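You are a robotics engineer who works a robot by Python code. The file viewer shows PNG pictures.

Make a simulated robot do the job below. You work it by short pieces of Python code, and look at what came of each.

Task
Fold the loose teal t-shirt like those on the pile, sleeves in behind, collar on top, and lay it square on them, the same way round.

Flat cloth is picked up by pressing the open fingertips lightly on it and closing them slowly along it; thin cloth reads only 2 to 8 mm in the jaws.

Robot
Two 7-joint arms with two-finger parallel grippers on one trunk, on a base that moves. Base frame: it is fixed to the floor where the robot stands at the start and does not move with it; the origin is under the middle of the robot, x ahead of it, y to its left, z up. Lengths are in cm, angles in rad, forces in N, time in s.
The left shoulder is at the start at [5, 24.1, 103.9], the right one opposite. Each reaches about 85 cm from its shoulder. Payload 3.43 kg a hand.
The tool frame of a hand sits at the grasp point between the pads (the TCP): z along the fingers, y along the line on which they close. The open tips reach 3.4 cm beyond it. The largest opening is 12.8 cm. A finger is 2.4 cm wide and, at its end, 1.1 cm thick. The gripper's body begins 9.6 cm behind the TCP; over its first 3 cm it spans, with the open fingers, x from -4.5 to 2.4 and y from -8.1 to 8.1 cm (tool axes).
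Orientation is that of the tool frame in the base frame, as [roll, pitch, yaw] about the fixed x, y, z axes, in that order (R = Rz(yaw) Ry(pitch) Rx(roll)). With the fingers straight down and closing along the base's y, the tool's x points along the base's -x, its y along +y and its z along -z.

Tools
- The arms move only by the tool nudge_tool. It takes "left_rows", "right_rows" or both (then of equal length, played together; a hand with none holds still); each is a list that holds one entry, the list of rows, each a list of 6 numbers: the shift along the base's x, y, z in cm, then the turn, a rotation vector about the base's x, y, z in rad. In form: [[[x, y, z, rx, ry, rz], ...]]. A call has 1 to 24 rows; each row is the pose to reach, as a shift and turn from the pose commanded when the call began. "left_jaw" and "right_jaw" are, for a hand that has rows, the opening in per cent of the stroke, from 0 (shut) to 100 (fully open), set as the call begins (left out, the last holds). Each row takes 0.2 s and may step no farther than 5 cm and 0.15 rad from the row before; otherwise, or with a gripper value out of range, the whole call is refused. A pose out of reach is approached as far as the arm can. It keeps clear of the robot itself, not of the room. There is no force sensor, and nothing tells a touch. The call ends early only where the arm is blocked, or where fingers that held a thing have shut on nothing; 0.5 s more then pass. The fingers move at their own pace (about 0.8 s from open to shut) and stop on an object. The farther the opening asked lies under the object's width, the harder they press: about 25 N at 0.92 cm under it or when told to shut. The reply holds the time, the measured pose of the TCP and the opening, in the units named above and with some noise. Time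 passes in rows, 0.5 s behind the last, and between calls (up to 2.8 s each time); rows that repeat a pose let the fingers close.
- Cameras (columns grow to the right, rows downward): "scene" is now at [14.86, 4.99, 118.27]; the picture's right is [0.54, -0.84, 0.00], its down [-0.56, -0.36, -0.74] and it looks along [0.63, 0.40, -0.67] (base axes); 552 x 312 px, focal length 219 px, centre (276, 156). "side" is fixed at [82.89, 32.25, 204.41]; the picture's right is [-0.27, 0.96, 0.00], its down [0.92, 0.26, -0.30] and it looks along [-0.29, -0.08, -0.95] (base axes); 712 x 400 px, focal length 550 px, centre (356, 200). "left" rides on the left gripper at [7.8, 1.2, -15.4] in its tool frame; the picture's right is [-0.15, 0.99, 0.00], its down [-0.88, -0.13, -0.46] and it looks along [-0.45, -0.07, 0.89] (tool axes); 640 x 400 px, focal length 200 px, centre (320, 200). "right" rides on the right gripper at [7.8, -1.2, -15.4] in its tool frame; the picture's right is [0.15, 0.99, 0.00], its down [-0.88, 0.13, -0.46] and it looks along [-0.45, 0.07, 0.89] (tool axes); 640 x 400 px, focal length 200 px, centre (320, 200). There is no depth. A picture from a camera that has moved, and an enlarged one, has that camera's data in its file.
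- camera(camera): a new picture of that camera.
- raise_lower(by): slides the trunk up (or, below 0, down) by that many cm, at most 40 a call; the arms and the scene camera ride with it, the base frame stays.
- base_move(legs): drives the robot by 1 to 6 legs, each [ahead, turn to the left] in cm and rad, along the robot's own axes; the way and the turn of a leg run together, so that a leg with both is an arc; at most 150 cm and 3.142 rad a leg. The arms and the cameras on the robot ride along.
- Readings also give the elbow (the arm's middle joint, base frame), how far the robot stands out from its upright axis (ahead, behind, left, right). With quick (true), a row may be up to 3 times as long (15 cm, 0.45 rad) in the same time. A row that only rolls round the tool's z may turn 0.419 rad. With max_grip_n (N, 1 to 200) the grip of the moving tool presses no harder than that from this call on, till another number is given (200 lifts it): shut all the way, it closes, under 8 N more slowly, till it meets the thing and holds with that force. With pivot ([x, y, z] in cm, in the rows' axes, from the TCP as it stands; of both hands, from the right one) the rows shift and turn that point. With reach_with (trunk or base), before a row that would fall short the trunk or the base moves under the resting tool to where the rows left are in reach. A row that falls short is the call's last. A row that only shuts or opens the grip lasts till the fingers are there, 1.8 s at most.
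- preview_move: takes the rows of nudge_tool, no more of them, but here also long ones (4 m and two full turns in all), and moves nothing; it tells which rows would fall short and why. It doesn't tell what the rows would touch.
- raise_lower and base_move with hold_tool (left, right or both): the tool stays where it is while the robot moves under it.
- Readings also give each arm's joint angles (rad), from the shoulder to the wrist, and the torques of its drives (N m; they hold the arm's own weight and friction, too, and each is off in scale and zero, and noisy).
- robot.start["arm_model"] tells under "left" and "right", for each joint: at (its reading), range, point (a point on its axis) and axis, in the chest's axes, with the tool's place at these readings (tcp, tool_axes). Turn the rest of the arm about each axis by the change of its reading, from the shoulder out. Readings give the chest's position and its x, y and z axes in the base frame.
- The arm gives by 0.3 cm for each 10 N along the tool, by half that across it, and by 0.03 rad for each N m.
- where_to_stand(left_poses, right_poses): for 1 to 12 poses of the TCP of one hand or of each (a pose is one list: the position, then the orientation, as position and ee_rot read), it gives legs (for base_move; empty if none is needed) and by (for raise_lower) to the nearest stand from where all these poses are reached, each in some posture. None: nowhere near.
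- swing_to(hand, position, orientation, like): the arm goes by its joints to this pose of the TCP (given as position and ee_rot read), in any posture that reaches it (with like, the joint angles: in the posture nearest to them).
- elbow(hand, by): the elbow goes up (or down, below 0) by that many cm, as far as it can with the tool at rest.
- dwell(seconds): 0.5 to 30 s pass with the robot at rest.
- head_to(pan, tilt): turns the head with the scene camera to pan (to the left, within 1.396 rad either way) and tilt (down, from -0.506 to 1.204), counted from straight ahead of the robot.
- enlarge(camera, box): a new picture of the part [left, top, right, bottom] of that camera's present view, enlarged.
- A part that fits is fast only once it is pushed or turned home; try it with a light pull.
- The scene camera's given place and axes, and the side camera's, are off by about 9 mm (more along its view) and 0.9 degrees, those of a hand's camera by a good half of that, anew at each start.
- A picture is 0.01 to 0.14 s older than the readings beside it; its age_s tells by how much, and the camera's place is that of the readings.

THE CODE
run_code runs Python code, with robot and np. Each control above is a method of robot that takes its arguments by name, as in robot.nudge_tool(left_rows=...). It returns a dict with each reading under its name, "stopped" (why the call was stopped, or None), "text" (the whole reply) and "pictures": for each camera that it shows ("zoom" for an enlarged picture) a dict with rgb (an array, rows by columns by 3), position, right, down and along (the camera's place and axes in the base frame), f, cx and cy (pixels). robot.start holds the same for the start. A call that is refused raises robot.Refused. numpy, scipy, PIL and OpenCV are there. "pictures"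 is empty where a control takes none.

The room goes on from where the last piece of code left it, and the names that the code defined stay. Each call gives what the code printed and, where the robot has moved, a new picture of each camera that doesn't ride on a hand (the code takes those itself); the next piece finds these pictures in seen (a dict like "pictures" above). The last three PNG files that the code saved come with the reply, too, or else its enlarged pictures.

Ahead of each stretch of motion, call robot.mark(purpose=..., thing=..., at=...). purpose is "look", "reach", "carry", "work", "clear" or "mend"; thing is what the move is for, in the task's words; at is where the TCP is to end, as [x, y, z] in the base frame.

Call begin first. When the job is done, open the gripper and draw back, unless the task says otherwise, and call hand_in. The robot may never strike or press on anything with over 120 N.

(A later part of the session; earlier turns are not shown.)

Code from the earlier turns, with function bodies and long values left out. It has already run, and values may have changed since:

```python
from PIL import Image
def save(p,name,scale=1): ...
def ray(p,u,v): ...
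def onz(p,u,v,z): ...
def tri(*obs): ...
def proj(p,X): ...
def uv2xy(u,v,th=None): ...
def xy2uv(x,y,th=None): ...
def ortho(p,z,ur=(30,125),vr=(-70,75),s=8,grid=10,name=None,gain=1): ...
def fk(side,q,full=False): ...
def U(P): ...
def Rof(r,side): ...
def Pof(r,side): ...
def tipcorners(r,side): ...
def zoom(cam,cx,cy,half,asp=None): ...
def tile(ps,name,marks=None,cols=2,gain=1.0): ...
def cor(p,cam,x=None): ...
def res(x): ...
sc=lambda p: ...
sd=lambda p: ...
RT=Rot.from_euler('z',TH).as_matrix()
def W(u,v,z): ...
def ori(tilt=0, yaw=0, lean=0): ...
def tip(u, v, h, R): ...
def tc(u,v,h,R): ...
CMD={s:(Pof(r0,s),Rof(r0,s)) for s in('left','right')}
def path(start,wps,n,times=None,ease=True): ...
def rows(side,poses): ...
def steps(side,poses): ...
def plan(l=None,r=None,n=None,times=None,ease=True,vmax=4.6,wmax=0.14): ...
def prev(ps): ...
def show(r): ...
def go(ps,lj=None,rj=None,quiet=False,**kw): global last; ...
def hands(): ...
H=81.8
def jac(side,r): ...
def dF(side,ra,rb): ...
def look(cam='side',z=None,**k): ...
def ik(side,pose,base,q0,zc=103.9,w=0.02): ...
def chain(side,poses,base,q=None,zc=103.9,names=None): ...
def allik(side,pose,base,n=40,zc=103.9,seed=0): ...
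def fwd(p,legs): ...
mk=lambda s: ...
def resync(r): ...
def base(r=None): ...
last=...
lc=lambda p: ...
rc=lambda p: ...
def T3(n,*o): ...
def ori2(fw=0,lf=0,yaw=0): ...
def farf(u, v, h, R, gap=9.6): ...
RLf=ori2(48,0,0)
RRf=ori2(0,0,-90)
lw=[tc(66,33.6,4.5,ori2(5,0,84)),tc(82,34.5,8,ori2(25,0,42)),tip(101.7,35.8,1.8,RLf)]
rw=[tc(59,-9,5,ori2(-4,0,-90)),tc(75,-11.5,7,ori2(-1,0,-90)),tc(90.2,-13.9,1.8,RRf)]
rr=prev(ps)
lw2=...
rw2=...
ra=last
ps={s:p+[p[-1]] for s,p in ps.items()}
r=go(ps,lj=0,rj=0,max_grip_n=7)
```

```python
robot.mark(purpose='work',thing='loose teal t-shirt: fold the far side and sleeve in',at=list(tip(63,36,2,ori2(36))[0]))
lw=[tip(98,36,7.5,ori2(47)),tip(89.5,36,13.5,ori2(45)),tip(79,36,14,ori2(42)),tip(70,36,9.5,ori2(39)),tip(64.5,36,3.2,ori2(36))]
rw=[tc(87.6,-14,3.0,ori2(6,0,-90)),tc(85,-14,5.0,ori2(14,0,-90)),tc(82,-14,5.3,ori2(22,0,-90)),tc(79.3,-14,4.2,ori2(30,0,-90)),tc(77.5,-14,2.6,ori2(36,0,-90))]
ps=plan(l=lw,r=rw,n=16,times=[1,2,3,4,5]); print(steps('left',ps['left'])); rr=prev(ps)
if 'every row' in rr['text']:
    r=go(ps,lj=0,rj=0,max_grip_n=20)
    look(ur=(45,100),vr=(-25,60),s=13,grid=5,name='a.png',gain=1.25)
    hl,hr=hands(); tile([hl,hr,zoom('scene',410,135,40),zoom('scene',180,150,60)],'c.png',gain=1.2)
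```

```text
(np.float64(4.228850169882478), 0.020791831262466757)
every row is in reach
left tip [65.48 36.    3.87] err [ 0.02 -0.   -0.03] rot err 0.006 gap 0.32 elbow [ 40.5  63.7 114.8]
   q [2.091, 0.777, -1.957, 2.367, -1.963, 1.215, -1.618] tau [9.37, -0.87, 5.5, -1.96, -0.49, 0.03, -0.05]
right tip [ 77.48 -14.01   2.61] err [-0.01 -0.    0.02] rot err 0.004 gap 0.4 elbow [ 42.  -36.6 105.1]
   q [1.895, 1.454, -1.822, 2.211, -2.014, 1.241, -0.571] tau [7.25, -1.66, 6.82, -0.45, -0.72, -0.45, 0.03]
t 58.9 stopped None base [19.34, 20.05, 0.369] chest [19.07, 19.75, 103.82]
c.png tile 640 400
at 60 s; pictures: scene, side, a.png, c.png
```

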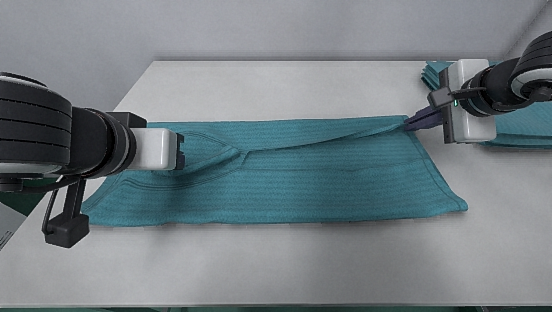

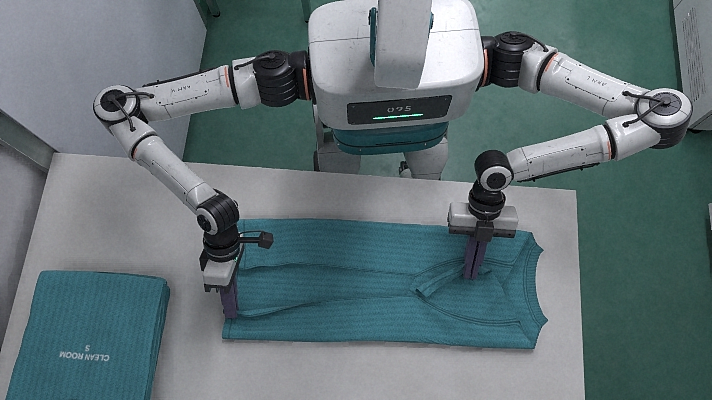

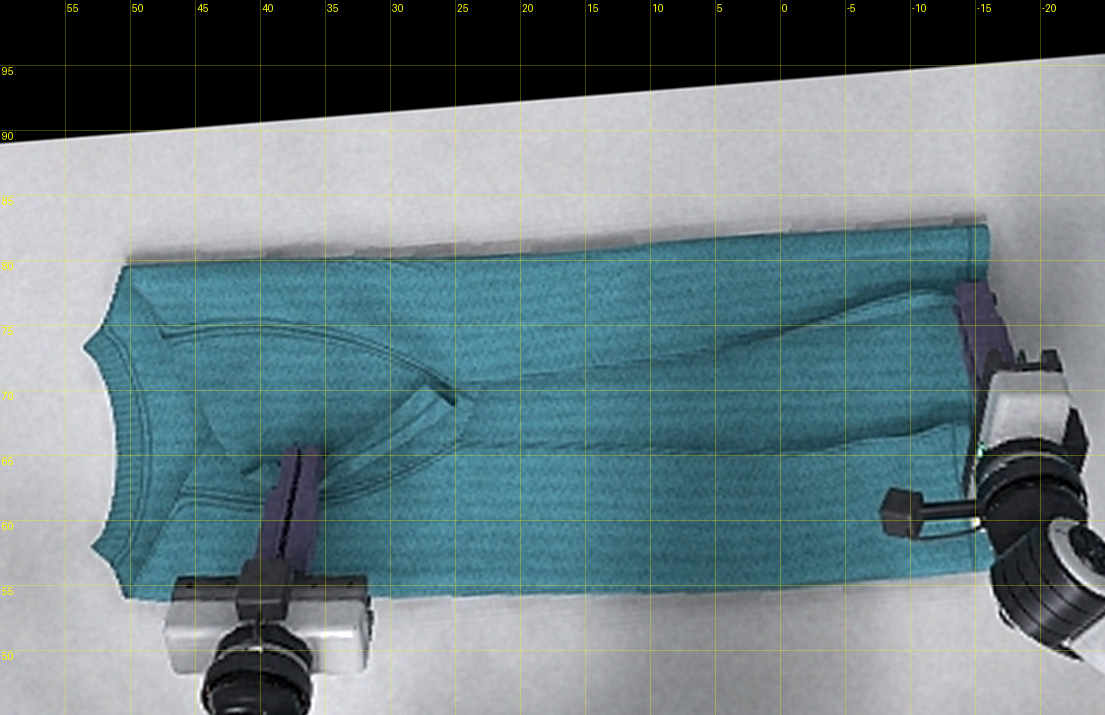

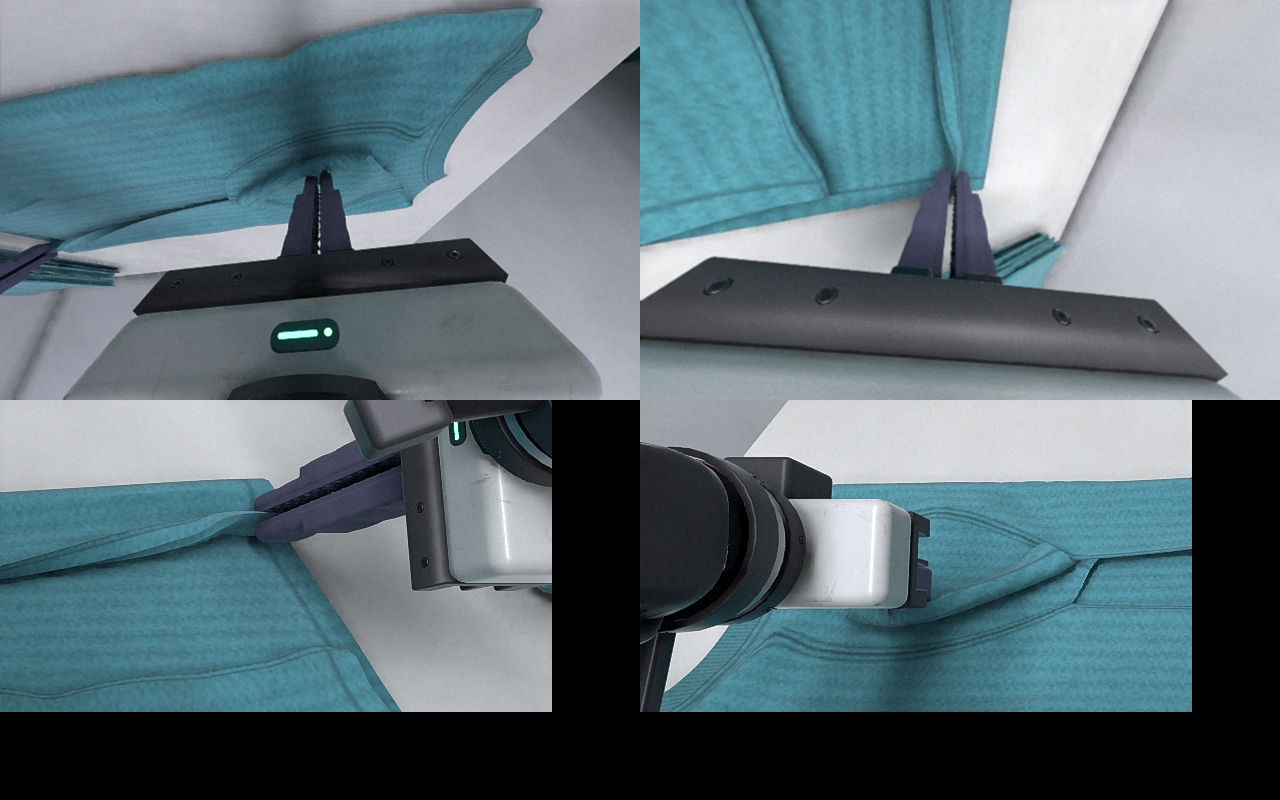

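```python
r=go(plan(l=[tip(65.6,36,2.0,ori2(34))],r=[tc(77.4,-14,2.2,ori2(37,0,-90))],n=2),quiet=True)
robot.mark(purpose='clear',thing='loose teal t-shirt, far flap',at=list(tip(64,36,6,ori2(20))[0]))
ps=plan(l=[tip(64.6,36,2.6,ori2(30)),tip(64,36,6,ori2(20))],r=[tc(75.5,-14,3.0,ori2(35,0,-90)),tc(72,-13,7,ori2(25,0,-90))],n=5,times=[1,2])
ps={s:[CMD[s]]*2+p for s,p in ps.items()}
rr=prev(ps)
r=go(ps,lj=3.2,rj=2.6)
look(ur=(45,100),vr=(-25,60),s=13,grid=5,name='a.png',gain=1.25)
hl,hr=hands(); tile([hl,hr,zoom('scene',400,135,40),zoom('scene',190,165,50)],'c.png',gain=1.2)
```

```text
every row is in reach
left tip [65.13 35.9   6.47] err [ 0.01 -0.1   0.06] rot err 0.003 gap 3.24 elbow [ 41.4  62.  116.9]
   q [2.145, 0.702, -1.878, 2.089, -1.48, 1.295, -1.95] tau [9.82, -1.14, 5.63, -2.24, -0.43, -0.18, 0.06]
right tip [ 72.01 -12.98   7.02] err [0.01 0.01 0.02] rot err 0.002 gap 2.59 elbow [ 42.7 -36.3 106.5]
   q [2.007, 1.415, -1.686, 2.21, -1.686, 1.529, -0.62] tau [6.86, -2.84, 6.18, -1.38, -0.64, -0.38, 0.01]
t 67.4 stopped None base [19.34, 20.05, 0.369] chest [19.06, 19.75, 103.87]
c.png tile 640 400
at 67 s; pictures: scene, side, a.png, c.png
```

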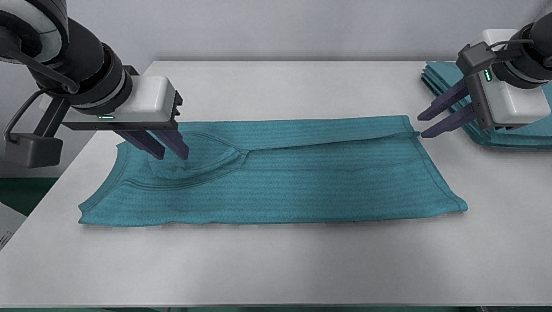

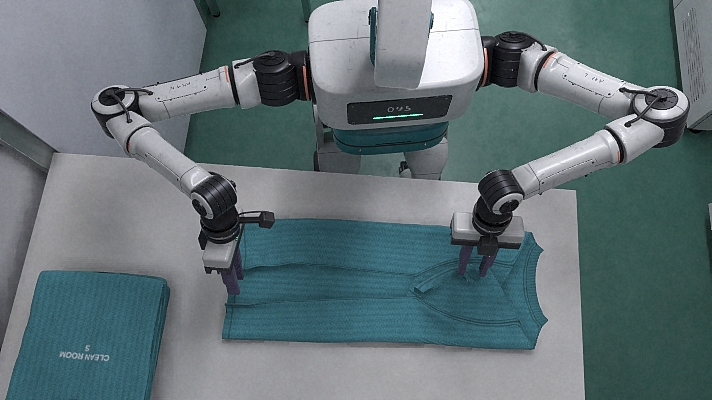

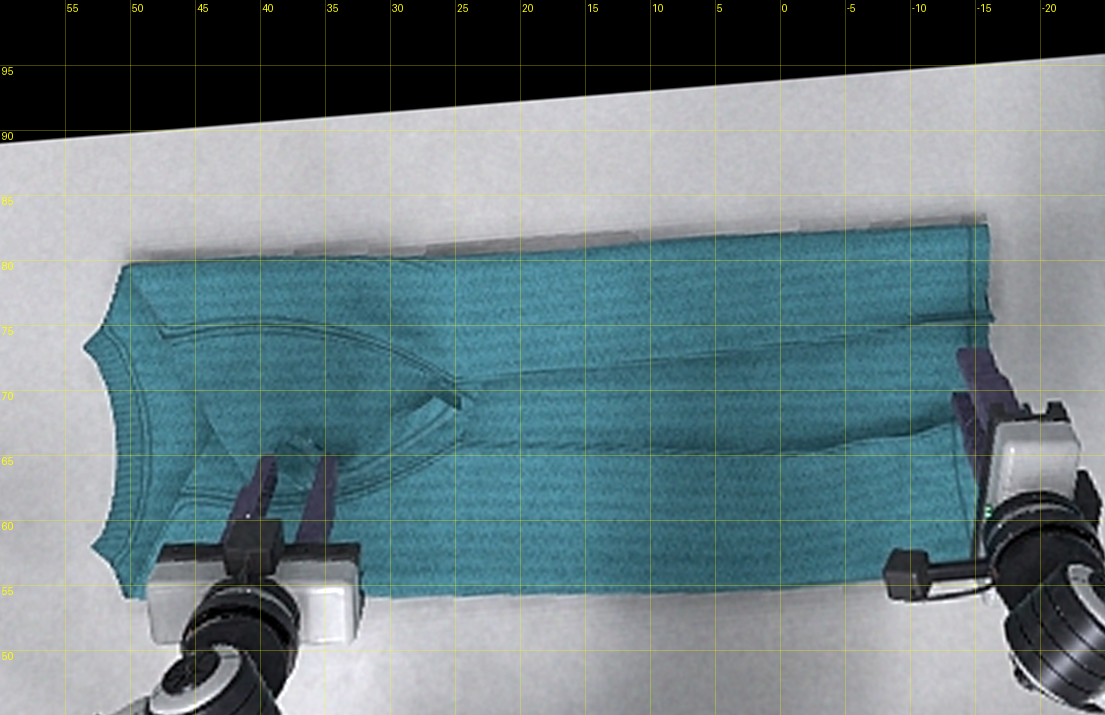

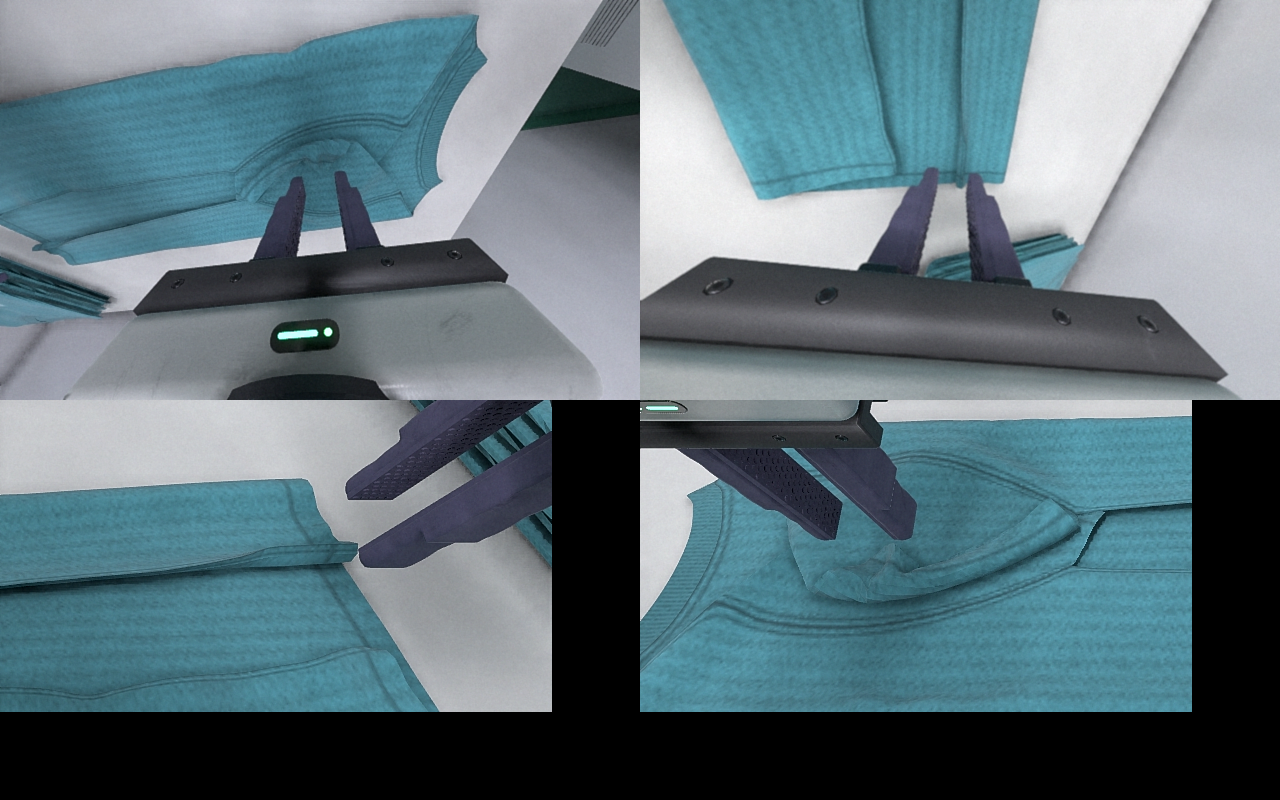

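```python
def nearf(u,v,h,R,gap):
    y=R[:,1]*np.sign((RT.T@R[:,1])[0])
    return (W(u,v,H+h)-3.4*R[:,2]+y*(gap/2+0.4),R)
robot.mark(purpose='work',thing='loose teal t-shirt: smooth the far cuff and hem corner',at=list(tc(60.5,33,1.5,ori(5,22))[0]))
Ra=ori(5,22); Rb_=ori2(20,0,-90)
lw=[tc(69.5,35,4.5,Ra),tc(70.2,34.5,1.6,Ra)]; rw=[nearf(78,-12.5,4.5,Rb_,2.6),nearf(79.3,-12.5,1.45,Rb_,2.6)]
ps1=plan(l=lw,r=rw,n=5,times=[3,5])
lw=[tc(65.5,33.7,1.5,Ra),tc(60.5,33,1.5,Ra)]; rw=[nearf(76,-12.7,1.25,Rb_,2.6),nearf(72,-13,1.15,Rb_,2.6)]
ps2={'left':path(ps1['left'][-1],lw,6),'right':path(ps1['right'][-1],rw,6)}
ps={s:ps1[s]+ps2[s] for s in ps1}
rr=prev(ps)
if 'every row' in rr['text']:
    r=go(ps,lj=5.5,max_grip_n=200)
    look(ur=(45,100),vr=(-25,60),s=13,grid=5,name='a.png',gain=1.25)
    hl,hr=hands(); tile([hl,hr,zoom('scene',400,135,40),zoom('scene',190,165,50)],'c.png',gain=1.2)
```

```text
every row is in reach
Traceback (most recent call last):
  File "code40", line 14, in <module>
    r=go(ps,lj=5.5,max_grip_n=200)
  File "code12", line 53, in go
    r=robot.nudge_tool(**a,**kw); last=r; LOG.append(r)
Refused: row 2 steps farther than a row can; nothing moved
at 67 s; pictures: scene, side
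```

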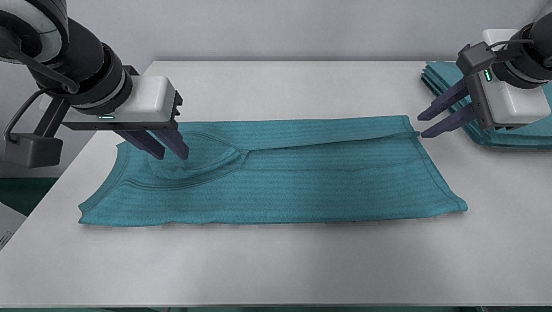

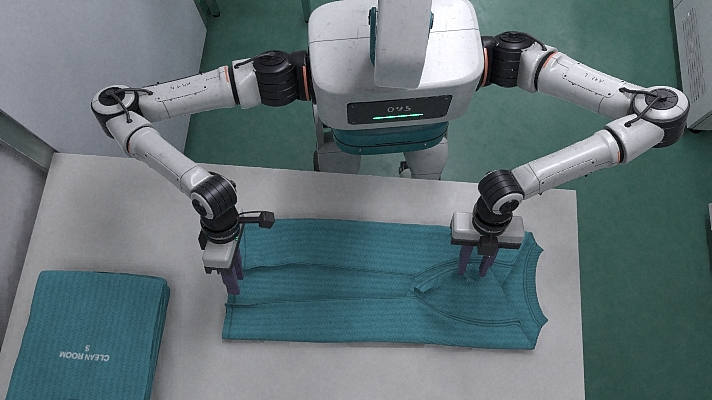

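```python
lw1=[tc(69.5,35,4.5,Ra),tc(70.2,34.5,1.6,Ra)]; rw1=[nearf(78,-12.5,4.5,Rb_,2.6),nearf(79.3,-12.5,1.45,Rb_,2.6)]
ps1=plan(l=lw1,r=rw1,times=[3.5,5])
ps2={'left':path(ps1['left'][-1],lw,6),'right':path(ps1['right'][-1],rw,6)}
ps={s:ps1[s]+ps2[s] for s in ps1}; print(len(ps['left']))
rr=prev(ps)
if 'every row' in rr['text']:
    r=go(ps,lj=5.5,max_grip_n=200)
    look(ur=(45,100),vr=(-25,60),s=13,grid=5,name='a.png',gain=1.25)
    hl,hr=hands(); tile([hl,hr,zoom('scene',400,135,40),zoom('scene',190,165,50)],'c.png',gain=1.2)
```

```text
12
every row is in reach
left tip [60.49 32.97  1.45] err [-0.01 -0.03 -0.05] rot err 0.001 gap 5.54 elbow [ 45.3  58.4 116.5]
   q [2.073, 0.543, -1.922, 2.004, -1.297, 1.333, -1.562] tau [10.69, -0.01, 6.09, -2.32, 0.04, 0.12, -0.04]
right tip [ 73.63 -13.03   1.73] err [ 0.02 -0.03 -0.01] rot err 0.002 gap 2.59 elbow [ 44.5 -35.5 106.4]
   q [1.923, 1.356, -1.785, 2.108, -1.719, 1.429, -0.646] tau [8.89, -2.31, 7.0, -0.92, -0.35, -0.19, -0.03]
t 70.2 stopped None base [19.34, 20.05, 0.369] chest [19.07, 19.76, 103.89]
c.png tile 640 400
at 70 s; pictures: scene, side, a.png, c.png
```

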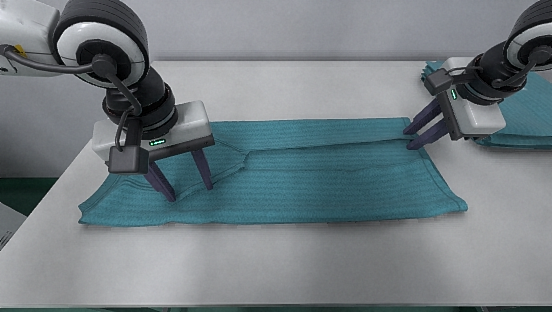

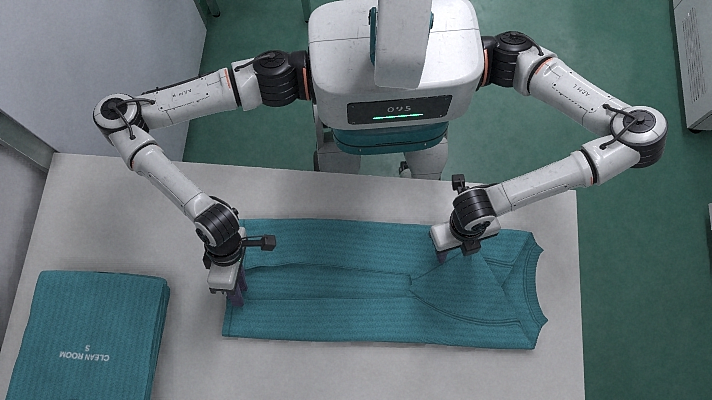

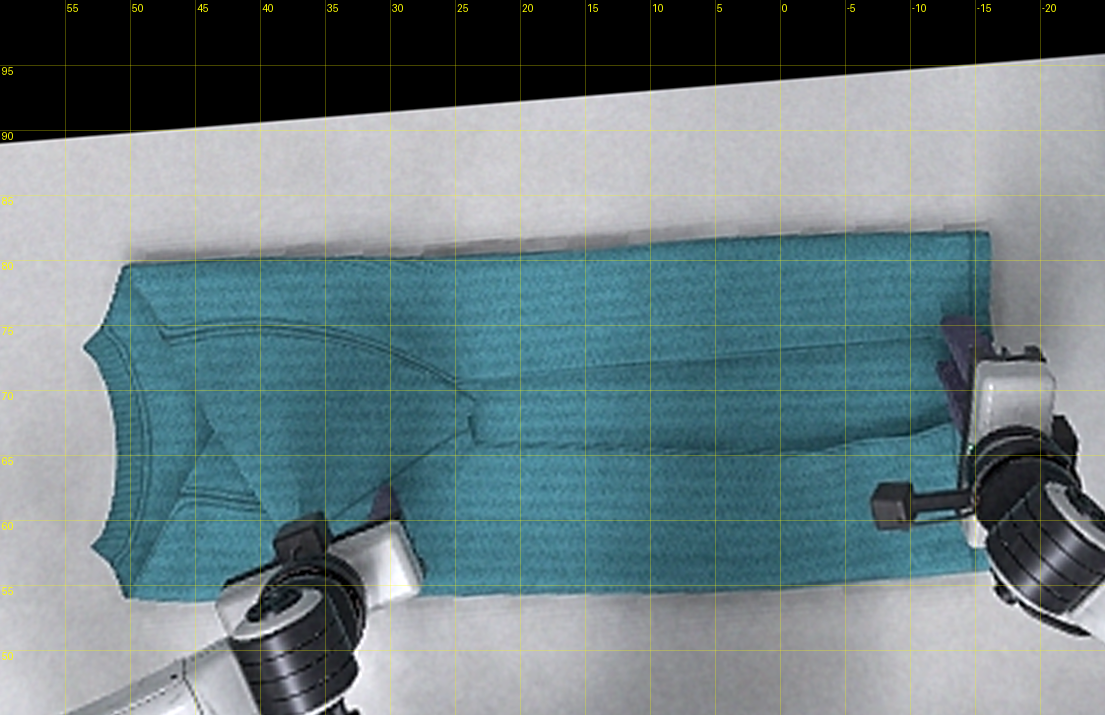

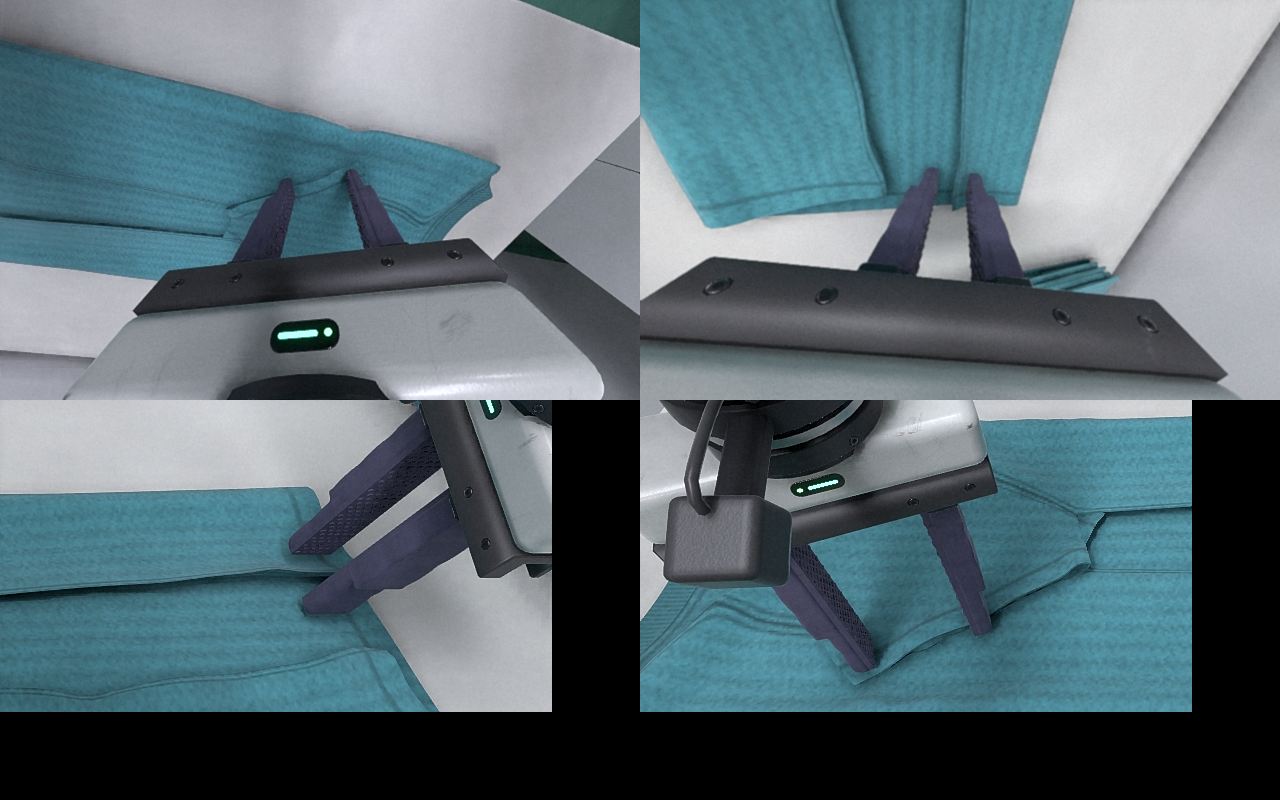

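```python
oL=lambda lean,fw=0: ori2(fw,-lean,90)    # left hand, fingers point to the right, closing across the table
oR=lambda lean,fw=0: ori2(fw,lean,-90)    # right hand, fingers point to the left
print((RT.T@oL(45)).round(2),(RT.T@oR(45)).round(2))
lw=[tc(60,34,4.5,ori(5,28)),tip(57,44,6,ori2(2,-25,65)),tip(55.3,49,2.6,oL(45))]
rw=[tc(74,-12,5,ori2(18,3,-90)),tip(76,18,8,oR(25,8)),tip(78.3,49,2.6,oR(48))]
lw2=[tip(56.7,49,0.45,oL(45)),tip(57,38,13,oL(45)),tip(57.6,18,29,oL(45)),tip(58.3,0,16,oL(45)),tip(58.9,-11,3,oL(48))]
rw2=[tip(76.9,49,0.45,oR(48)),tip(77.2,38,13,oR(48)),tip(77.8,18,29,oR(48)),tip(78.5,0,16,oR(50)),tip(79.1,-11,3,oR(52))]
prev({'left':lw+lw2,'right':rw+rw2})
B=base(); chain('left',lw+lw2,B); chain('right',rw+rw2,B);
```

```text
[[-0.   -1.    0.  ]
 [-0.71  0.   -0.71]
 [ 0.71 -0.   -0.71]] [[-0.    1.   -0.  ]
 [ 0.71  0.    0.71]
 [ 0.71  0.   -0.71]]
every row is in reach
left 0 err 0.00 [ 2.14  0.57 -1.9   2.01 -1.23  1.39 -1.49] elbow [ 44.  59. 118.] wrist [ 58.  33. 113.]
left 1 err 0.00 [ 2.13  1.21 -1.92  2.02 -0.99  1.36 -1.42] elbow [ 30.  70. 110.] wrist [ 56.  54. 113.]
left 2 err 0.00 [ 1.98  1.4  -2.02  1.79 -0.73  1.39 -1.47] elbow [ 26.  71. 106.] wrist [ 55.  67. 104.]
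left 3 err 0.00 [ 1.93  1.35 -2.04  1.74 -0.72  1.34 -1.52] elbow [ 27.  71. 106.] wrist [ 57.  67. 102.]
left 4 err 0.00 [ 2.16  1.19 -1.92  1.92 -0.62  1.29 -1.09] elbow [ 31.  70. 111.] wrist [ 57.  56. 115.]
left 5 err 0.00 [ 2.39  0.6  -1.74  1.7  -0.4   1.14 -0.67] elbow [ 40.  59. 123.] wrist [ 58.  36. 131.]
left 6 err 0.00 [ 2.27  0.1  -1.85  1.7  -0.49  0.62 -0.56] elbow [ 47.  46. 123.] wrist [ 58.  18. 118.]
left 7 err 0.00 [ 1.96 -0.25 -1.93  1.49 -0.8   0.37 -0.41] elbow [ 53.  36. 114.] wrist [ 59.   8. 104.]
right 0 err 0.00 [ 1.98  1.33 -1.73  2.04 -1.59  1.49 -0.71] elbow [ 45. -35. 107.] wrist [ 66. -13. 112.]
right 1 err 0.00 [ 1.82  0.63 -1.58  1.64 -1.32  1.24 -0.41] elbow [ 60. -19. 110.] wrist [ 73.   8. 115.]
right 2 err 0.00 [ 1.51 -0.2  -1.43  0.63 -1.19  0.94 -0.75] elbow [ 60.   6. 102.] wrist [ 78.  30. 103.]
right 3 err 0.00 [ 1.48 -0.15 -1.47  0.75 -1.23  0.87 -0.69] elbow [ 61.   4. 101.] wrist [ 77.  30. 101.]
right 4 err 0.00 [ 1.66  0.22 -1.39  1.17 -1.19  1.04 -0.51] elbow [ 63.  -7. 107.] wrist [ 77.  19. 114.]
right 5 err 0.00 [ 1.88  0.58 -1.2   1.17 -0.99  1.49 -0.6 ] elbow [ 60. -18. 113.] wrist [ 78.  -1. 130.]
right 6 err 0.00 [ 1.59  1.07 -1.2   1.37 -0.88  1.5  -0.99] elbow [ 53. -30. 105.] wrist [ 78. -20. 116.]
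right 7 err 0.00 [ 1.32  1.2  -1.25  1.17 -0.79  1.51 -1.47] elbow [ 49. -33. 101.] wrist [ 79. -32. 102.]
at 70 s; pictures: scene, side
```

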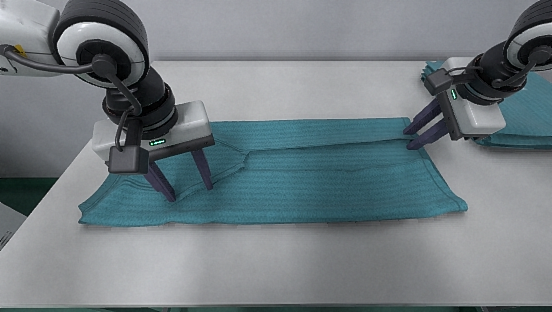

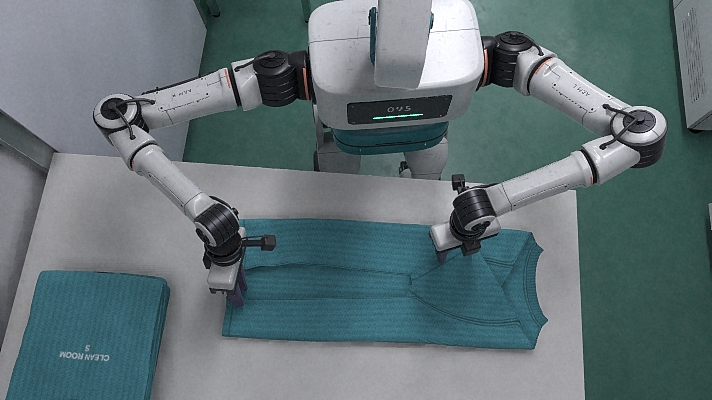

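```python
robot.mark(purpose='reach',thing='loose teal t-shirt, both shoulder corners',at=list(tip(55.3,49,0.45,oL(45))[0]))
ps=plan(l=lw,r=rw,times=[1,4,7.5]); print(len(ps['left'])); rr=prev(ps)
if 'every row' in rr['text'] and len(ps['left'])<=24:
    r=go(ps,lj=3.4,rj=3.4)
    hl,hr=hands(); q=[zoom('left',320,180,60),zoom('right',320,180,60)]; tile([hl,hr]+q,'a.png',gain=1.1)
    A=ortho(lc(hl),H+0.8,ur=(48,66),vr=(40,58),s=26,grid=2);Bm=ortho(rc(hr),H+0.8,ur=(68,86),vr=(40,58),s=26,grid=2)
    J=Image.new('RGB',(A.width+Bm.width,A.height));J.paste(A,(0,0));J.paste(Bm,(A.width,0));J.save('b.png')
```

```text
27
Traceback (most recent call last):
  File "code43", line 3, in <module>
    ps=plan(l=lw,r=rw,times=[1,4,7.5]); print(len(ps['left'])); rr=prev(ps)
                                                                   ~~~~^^^^
  File "code12", line 40, in prev
    r=robot.preview_move(**{s+'_rows':[rows(s,p)] for s,p in ps.items()}); print(r['text']); return r
Refused: the rows must be a list of 1 to 24 entries
at 70 s; pictures: none, as the robot has not moved
```

```python
ps=plan(l=lw,r=rw,times=[1.0,4.3,7.6],vmax=4.9,wmax=0.147); print(len(ps['left']))
if len(ps['left'])>24: ps=plan(l=lw,r=rw,times=[0.8,4.2,7.6],vmax=4.9,wmax=0.147,ease=False); print(len(ps['left']))
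rr=prev(ps)
if 'every row' in rr['text']:
    r=go(ps,lj=3.4,rj=3.4)
    hl,hr=hands(); q=[zoom('left',320,180,60),zoom('right',320,180,60)]; tile([hl,hr]+q,'a.png',gain=1.1)
    A=ortho(lc(hl),H+0.8,ur=(48,66),vr=(40,58),s=26,grid=2);Bm=ortho(rc(hr),H+0.8,ur=(68,86),vr=(40,58),s=26,grid=2)
    J=Image.new('RGB',(A.width+Bm.width,A.height));J.paste(A,(0,0));J.paste(Bm,(A.width,0));J.save('b.png')
```

```text
23
every row is in reach
left tip [55.36 48.09  3.43] err [ 0.07 -0.05 -0.02] rot err 0.004 gap 3.42 elbow [ 25.6  71.1 105.7]
   q [1.922, 1.391, -1.955, 1.766, -0.735, 1.4, -1.468] tau [7.61, -3.49, 6.56, -0.04, 0.75, -0.05, 0.04]
right tip [78.36 49.75  3.49] err [ 0.06 -0.06 -0.01] rot err 0.003 gap 3.42 elbow [ 59.4   6.4 102.7]
   q [1.524, -0.229, -1.452, 0.562, -1.145, 0.944, -0.798] tau [17.24, 0.29, 4.73, 1.16, 0.38, -0.66, 0.04]
t 75.3 stopped None base [19.34, 20.05, 0.369] chest [19.07, 19.74, 103.85]
a.png tile 640 400
at 75 s; pictures: scene, side, a.png, b.png
```

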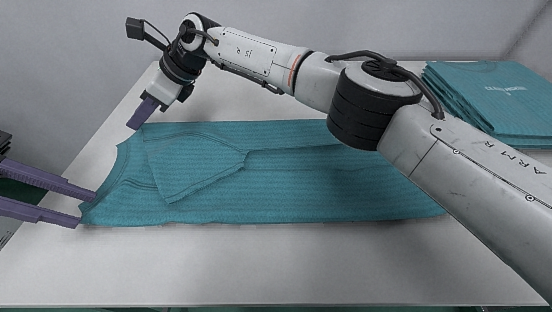

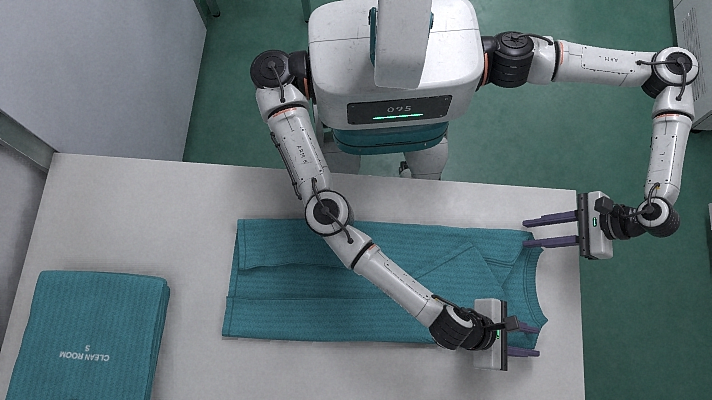

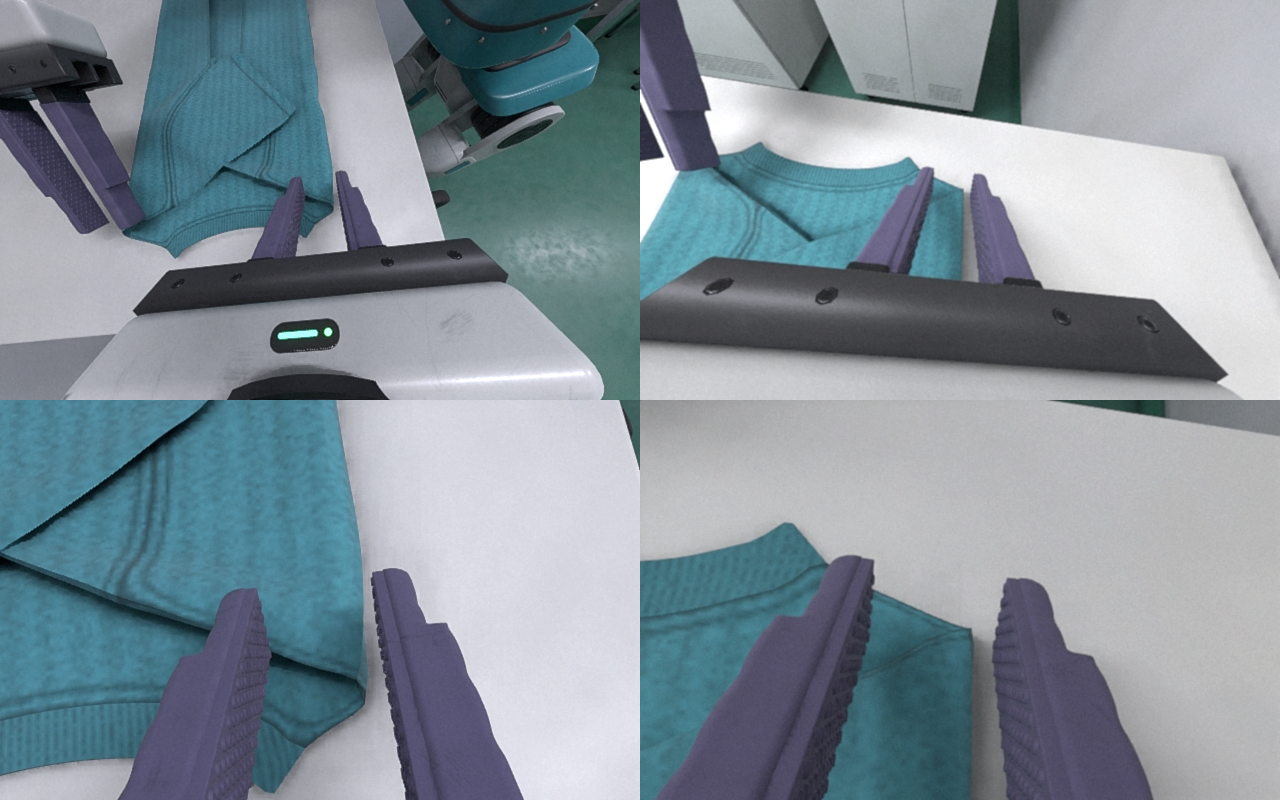

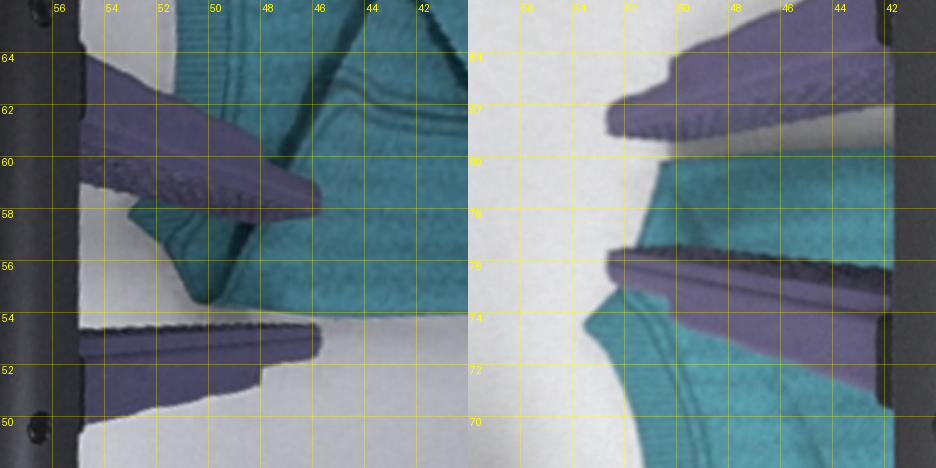

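```python
ra=last
r=go(plan(l=[tip(55.45,48.8,0.45,oL(45))],r=[tip(78.5,48.9,0.4,oR(48))],n=3))
for s in('left','right'): print(s,dF(s,ra,r))
eL=Pof(r,'left')[2]-CMD['left'][0][2]; eR=Pof(r,'right')[2]-CMD['right'][0][2]
tile([zoom('left',320,180,50),zoom('right',315,180,50)],'a.png',gain=1.2)
```

```text
left tip [55.48 47.9   1.34] err [ 0.03 -0.05  0.05] rot err 0.004 gap 3.42 elbow [ 25.9  71.1 105.4]
   q [1.874, 1.384, -1.969, 1.768, -0.747, 1.353, -1.504] tau [7.52, -3.14, 6.59, -0.33, 0.8, 0.08, -0.01]
right tip [78.49 49.67  1.34] err [-0.02 -0.04  0.04] rot err 0.005 gap 3.42 elbow [ 59.3   6.5 101.5]
   q [1.485, -0.232, -1.457, 0.55, -1.15, 0.922, -0.829] tau [16.22, 0.19, 4.28, 0.58, 0.22, -0.38, -0.03]
t 76.3 stopped None base [19.34, 20.05, 0.369] chest [19.05, 19.73, 103.86]
left [-0.5  1.1  0.4]
right [ 0.6  0.8 -2. ]
a.png tile 640 400
at 76 s; pictures: scene, side, a.png
```

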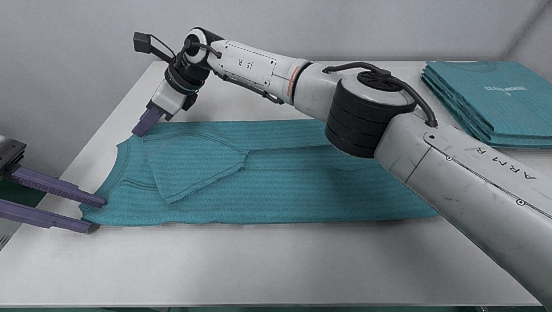

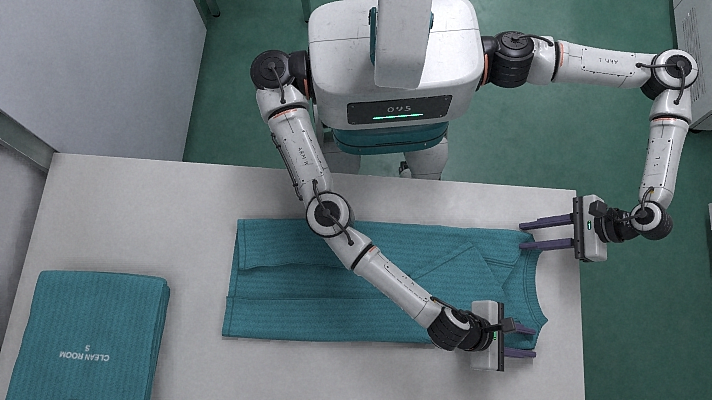

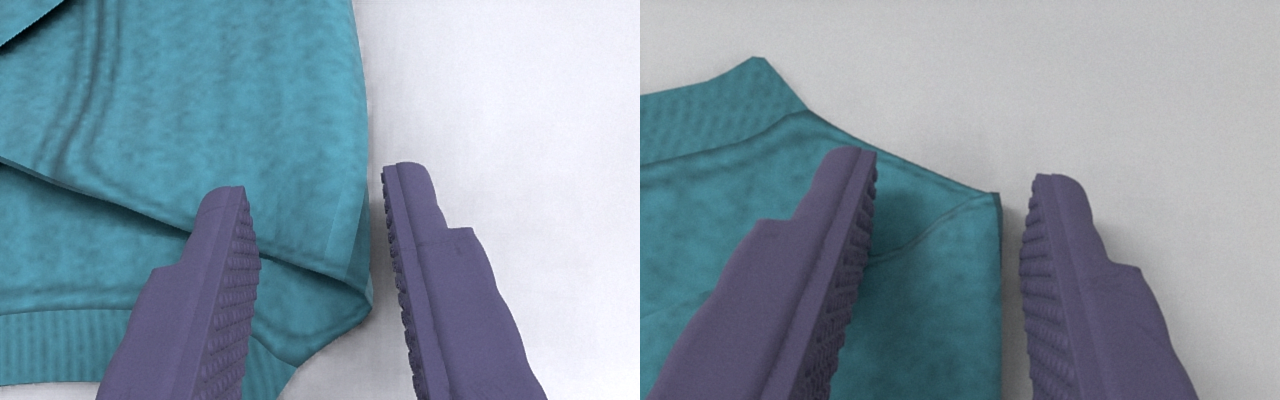

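```python
p1_={'left':[tip(55.45,48.8,0.27,oL(45))],'right':[tip(78.5,48.9,0.22,oR(48))]}
r=go(p1_,quiet=True)
ps=plan(l=[tip(56.7,48.8,0.27,oL(45))],r=[tip(77.25,48.9,0.22,oR(48))],n=4,ease=False)
ps={s:p+[p[-1]] for s,p in ps.items()}
r=go(ps,lj=0,rj=0,max_grip_n=7)
for s in('left','right'): print(s,dF(s,ra,r))
tile([zoom('left',320,180,50),zoom('right',315,180,50),zoom('scene',100,205,30),zoom('scene',140,135,26)],'a.png',gain=1.2)
```

```text
left tip [56.75 47.88  1.25] err [ 0.05 -0.07  0.14] rot err 0.007 gap 0.43 elbow [ 27.2  70.9 106. ]
   q [1.916, 1.337, -2.033, 1.726, -0.719, 1.332, -1.532] tau [7.35, -3.44, 5.16, -0.05, 0.05, 0.07, 0.05]
right tip [77.23 49.64  1.34] err [-0.03 -0.07  0.21] rot err 0.006 gap 0.43 elbow [ 60.    4.9 101.4]
   q [1.484, -0.176, -1.487, 0.686, -1.176, 0.874, -0.735] tau [16.15, 0.23, 3.68, 0.36, -0.08, -0.28, 0.02]
t 79.1 stopped None base [19.34, 20.05, 0.369] chest [19.02, 19.71, 103.87]
left [-0.4  0.7 -2.3]
right [ 1.1  1.2 -2.9]
a.png tile 640 400
at 79 s; pictures: scene, side, a.png
```

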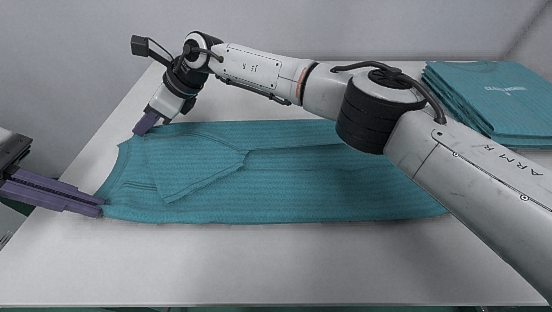

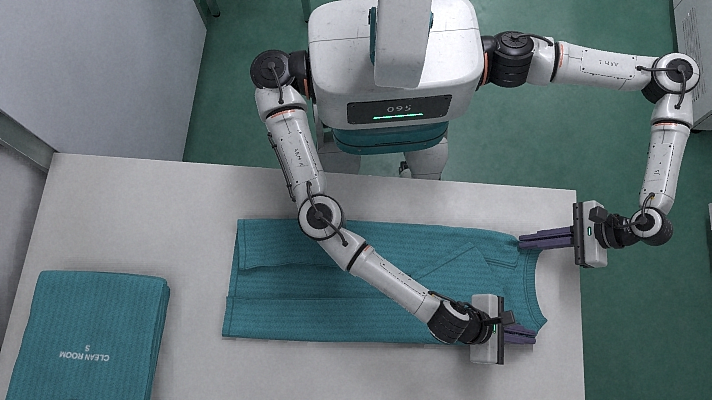

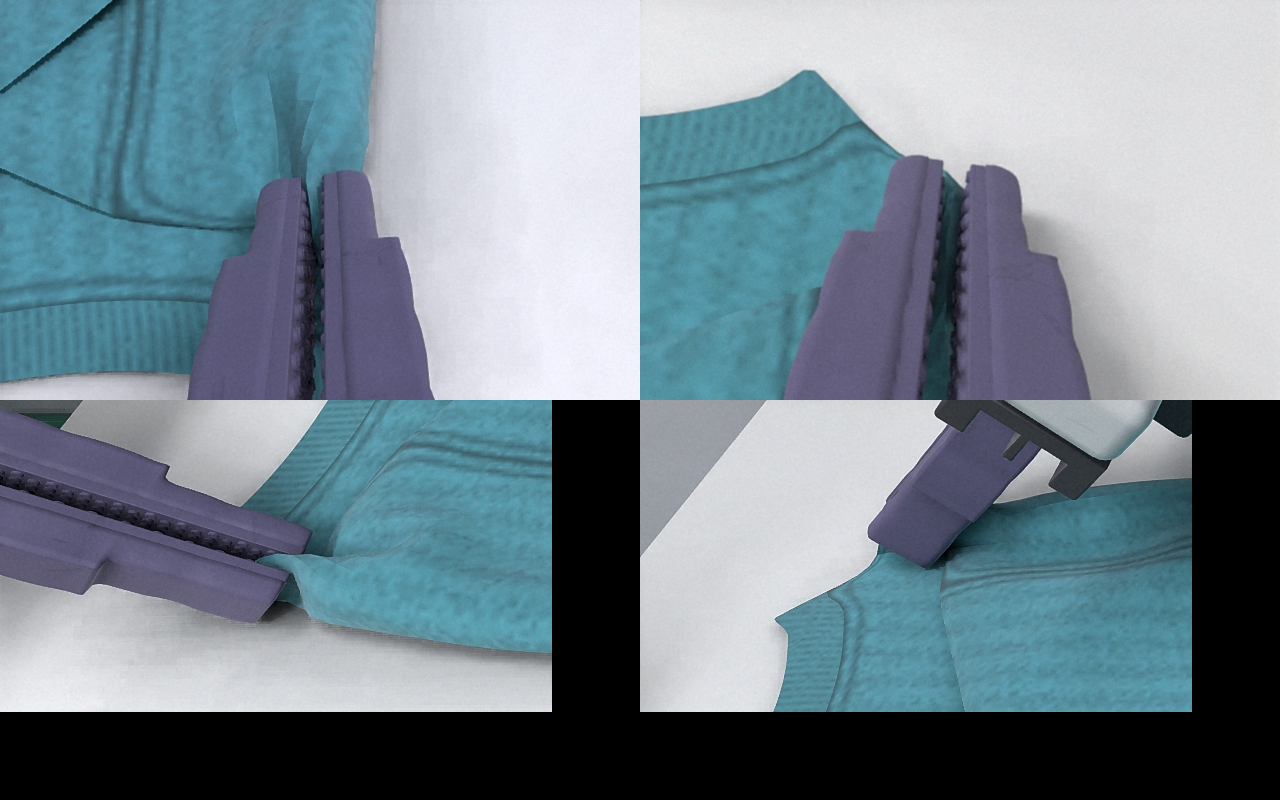

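```python
robot.mark(purpose='work',thing='loose teal t-shirt: fold the collar end over onto the hem',at=list(tip(58.9,-11,3,oL(48))[0]))
ps=plan(l=[tip(56.8,47.6,3,oL(45)),tip(56.9,43,7.5,oL(45))],r=[tip(77.3,47.7,3,oR(48)),tip(77.4,43,7.5,oR(48))],n=4)
r=go(ps,lj=0,rj=0,max_grip_n=25)
hl,hr=hands(); tile([hl,hr,zoom('scene',110,165,65),zoom('side',520,290,70)],'a.png',gain=1.2)
lw=[tip(57.1,32,18.5,oL(45)),tip(57.5,19,28.5,oL(45)),tip(57.9,10,25,oL(45)),tip(58.3,0,15.5,oL(45)),tip(58.8,-9.5,4,oL(46))]
rw=[tip(77.6,32,18.5,oR(48)),tip(78.0,19,28.5,oR(48)),tip(78.4,10,25,oR(49)),tip(78.8,0,15.5,oR(51)),tip(79.3,-9.5,4,oR(53))]
ps=plan(l=lw,r=rw,times=[15.5,32,42,56,71]); print(len(ps['left'])); rr=prev(ps)
```

```text
left tip [56.9 42.1  8.4] err [ 0.01 -0.05  0.06] rot err 0.004 gap 0.4 elbow [ 28.5  70.5 107.8]
   q [2.014, 1.283, -1.92, 1.852, -0.689, 1.335, -1.265] tau [7.97, -2.96, 6.54, -1.03, 0.98, -0.19, -0.01]
right tip [77.42 43.71  8.47] err [ 0.01 -0.1   0.07] rot err 0.004 gap 0.43 elbow [ 62.1  -2.2 105.2]
   q [1.607, 0.059, -1.47, 0.997, -1.173, 0.939, -0.581] tau [17.1, 0.74, 7.06, -0.14, 0.32, -0.65, -0.04]
t 80.4 stopped None base [19.34, 20.05, 0.369] chest [19.06, 19.76, 103.86]
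a.png tile 712 400
21
every row is in reach
at 81 s; pictures: scene, side, a.png
```

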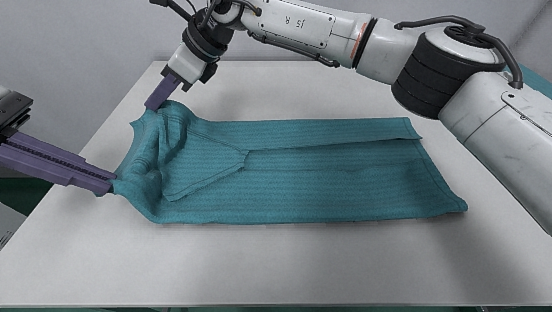

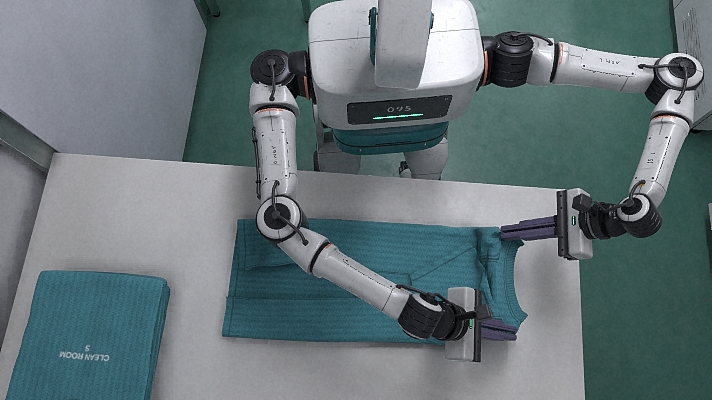

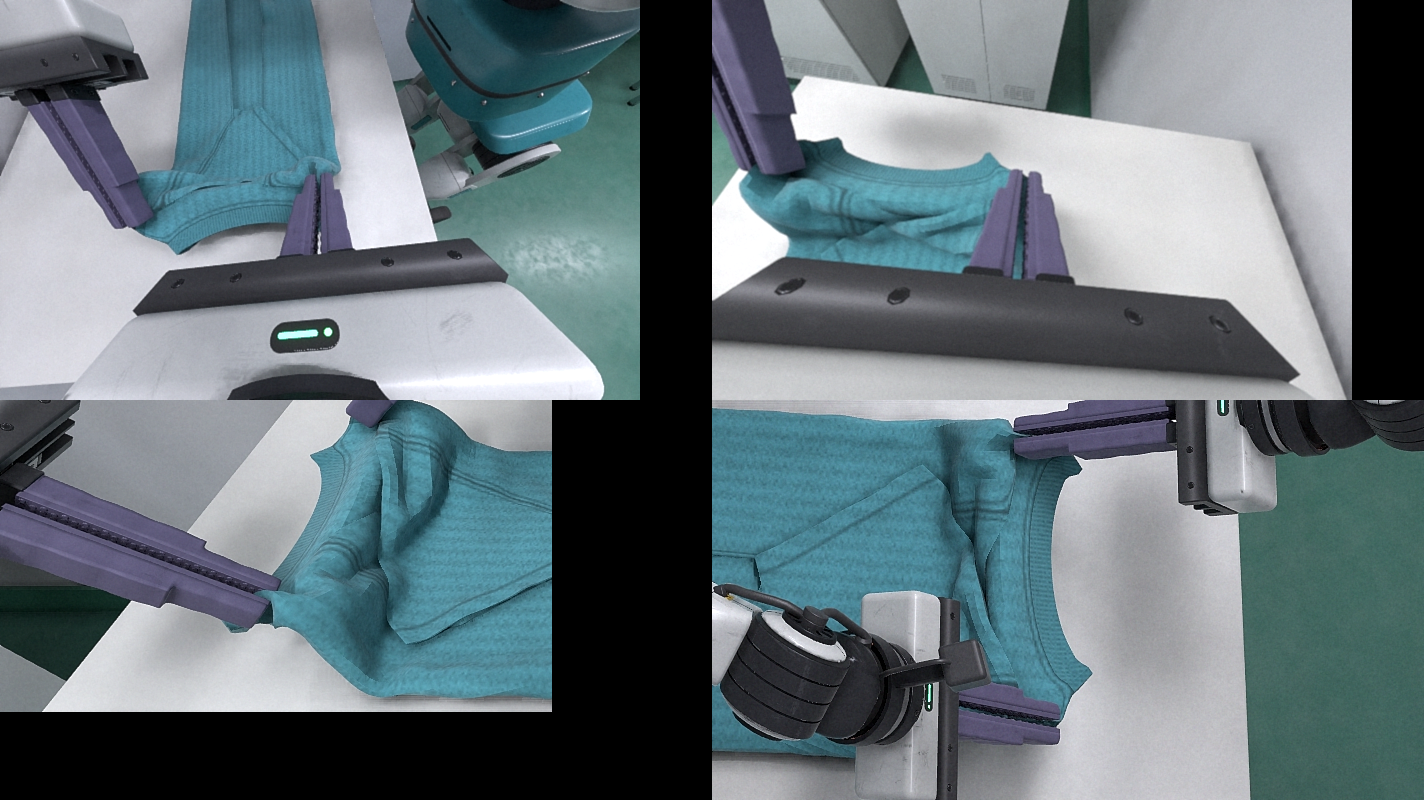

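```python
lw=[tip(57.1,33,18.0,oL(45)),tip(57.5,20,27,oL(45)),tip(57.9,10,24.5,oL(45)),tip(58.3,0,15.5,oL(45)),tip(58.8,-9.0,4.5,oL(46))]
rw=[tip(77.6,33,18.0,oR(48)),tip(78.0,20,27,oR(48)),tip(78.4,10,24.5,oR(49)),tip(78.8,0,15.5,oR(51)),tip(79.3,-9.0,4.5,oR(53))]
ps=plan(l=lw,r=rw,times=[14.5,30.5,41,54.5,69]); print(len(ps['left'])); rr=prev(ps)
if 'every row' in rr['text']:
    r=go(ps)
    look(z=H+1.2,ur=(45,100),vr=(-30,40),s=13,grid=5,name='b.png',gain=1.25)
    hl,hr=hands(); tile([hl,hr,zoom('scene',370,170,75),zoom('side',300,280,80)],'a.png',gain=1.2)
```

```text
20
every row is in reach
left tip [58.76 -9.87  5.32] err [-0.03 -0.04 -0.04] rot err 0.005 gap 0.4 elbow [ 51.4  36.4 117.2]
   q [2.058, -0.215, -1.962, 1.529, -0.609, 0.391, -0.532] tau [11.2, 4.97, 5.83, -2.97, 0.19, -0.74, 0.06]
right tip [79.3  -8.33  5.42] err [ 0.   -0.05 -0.03] rot err 0.004 gap 0.43 elbow [ 49.5 -32.7 101.7]
   q [1.365, 1.18, -1.276, 1.19, -0.771, 1.484, -1.421] tau [12.33, 2.62, 6.83, 0.56, 0.62, -0.34, 0.05]
t 85.0 stopped None base [19.34, 20.05, 0.369] chest [19.05, 19.77, 103.9]
a.png tile 712 400
at 85 s; pictures: scene, side, b.png, a.png
```

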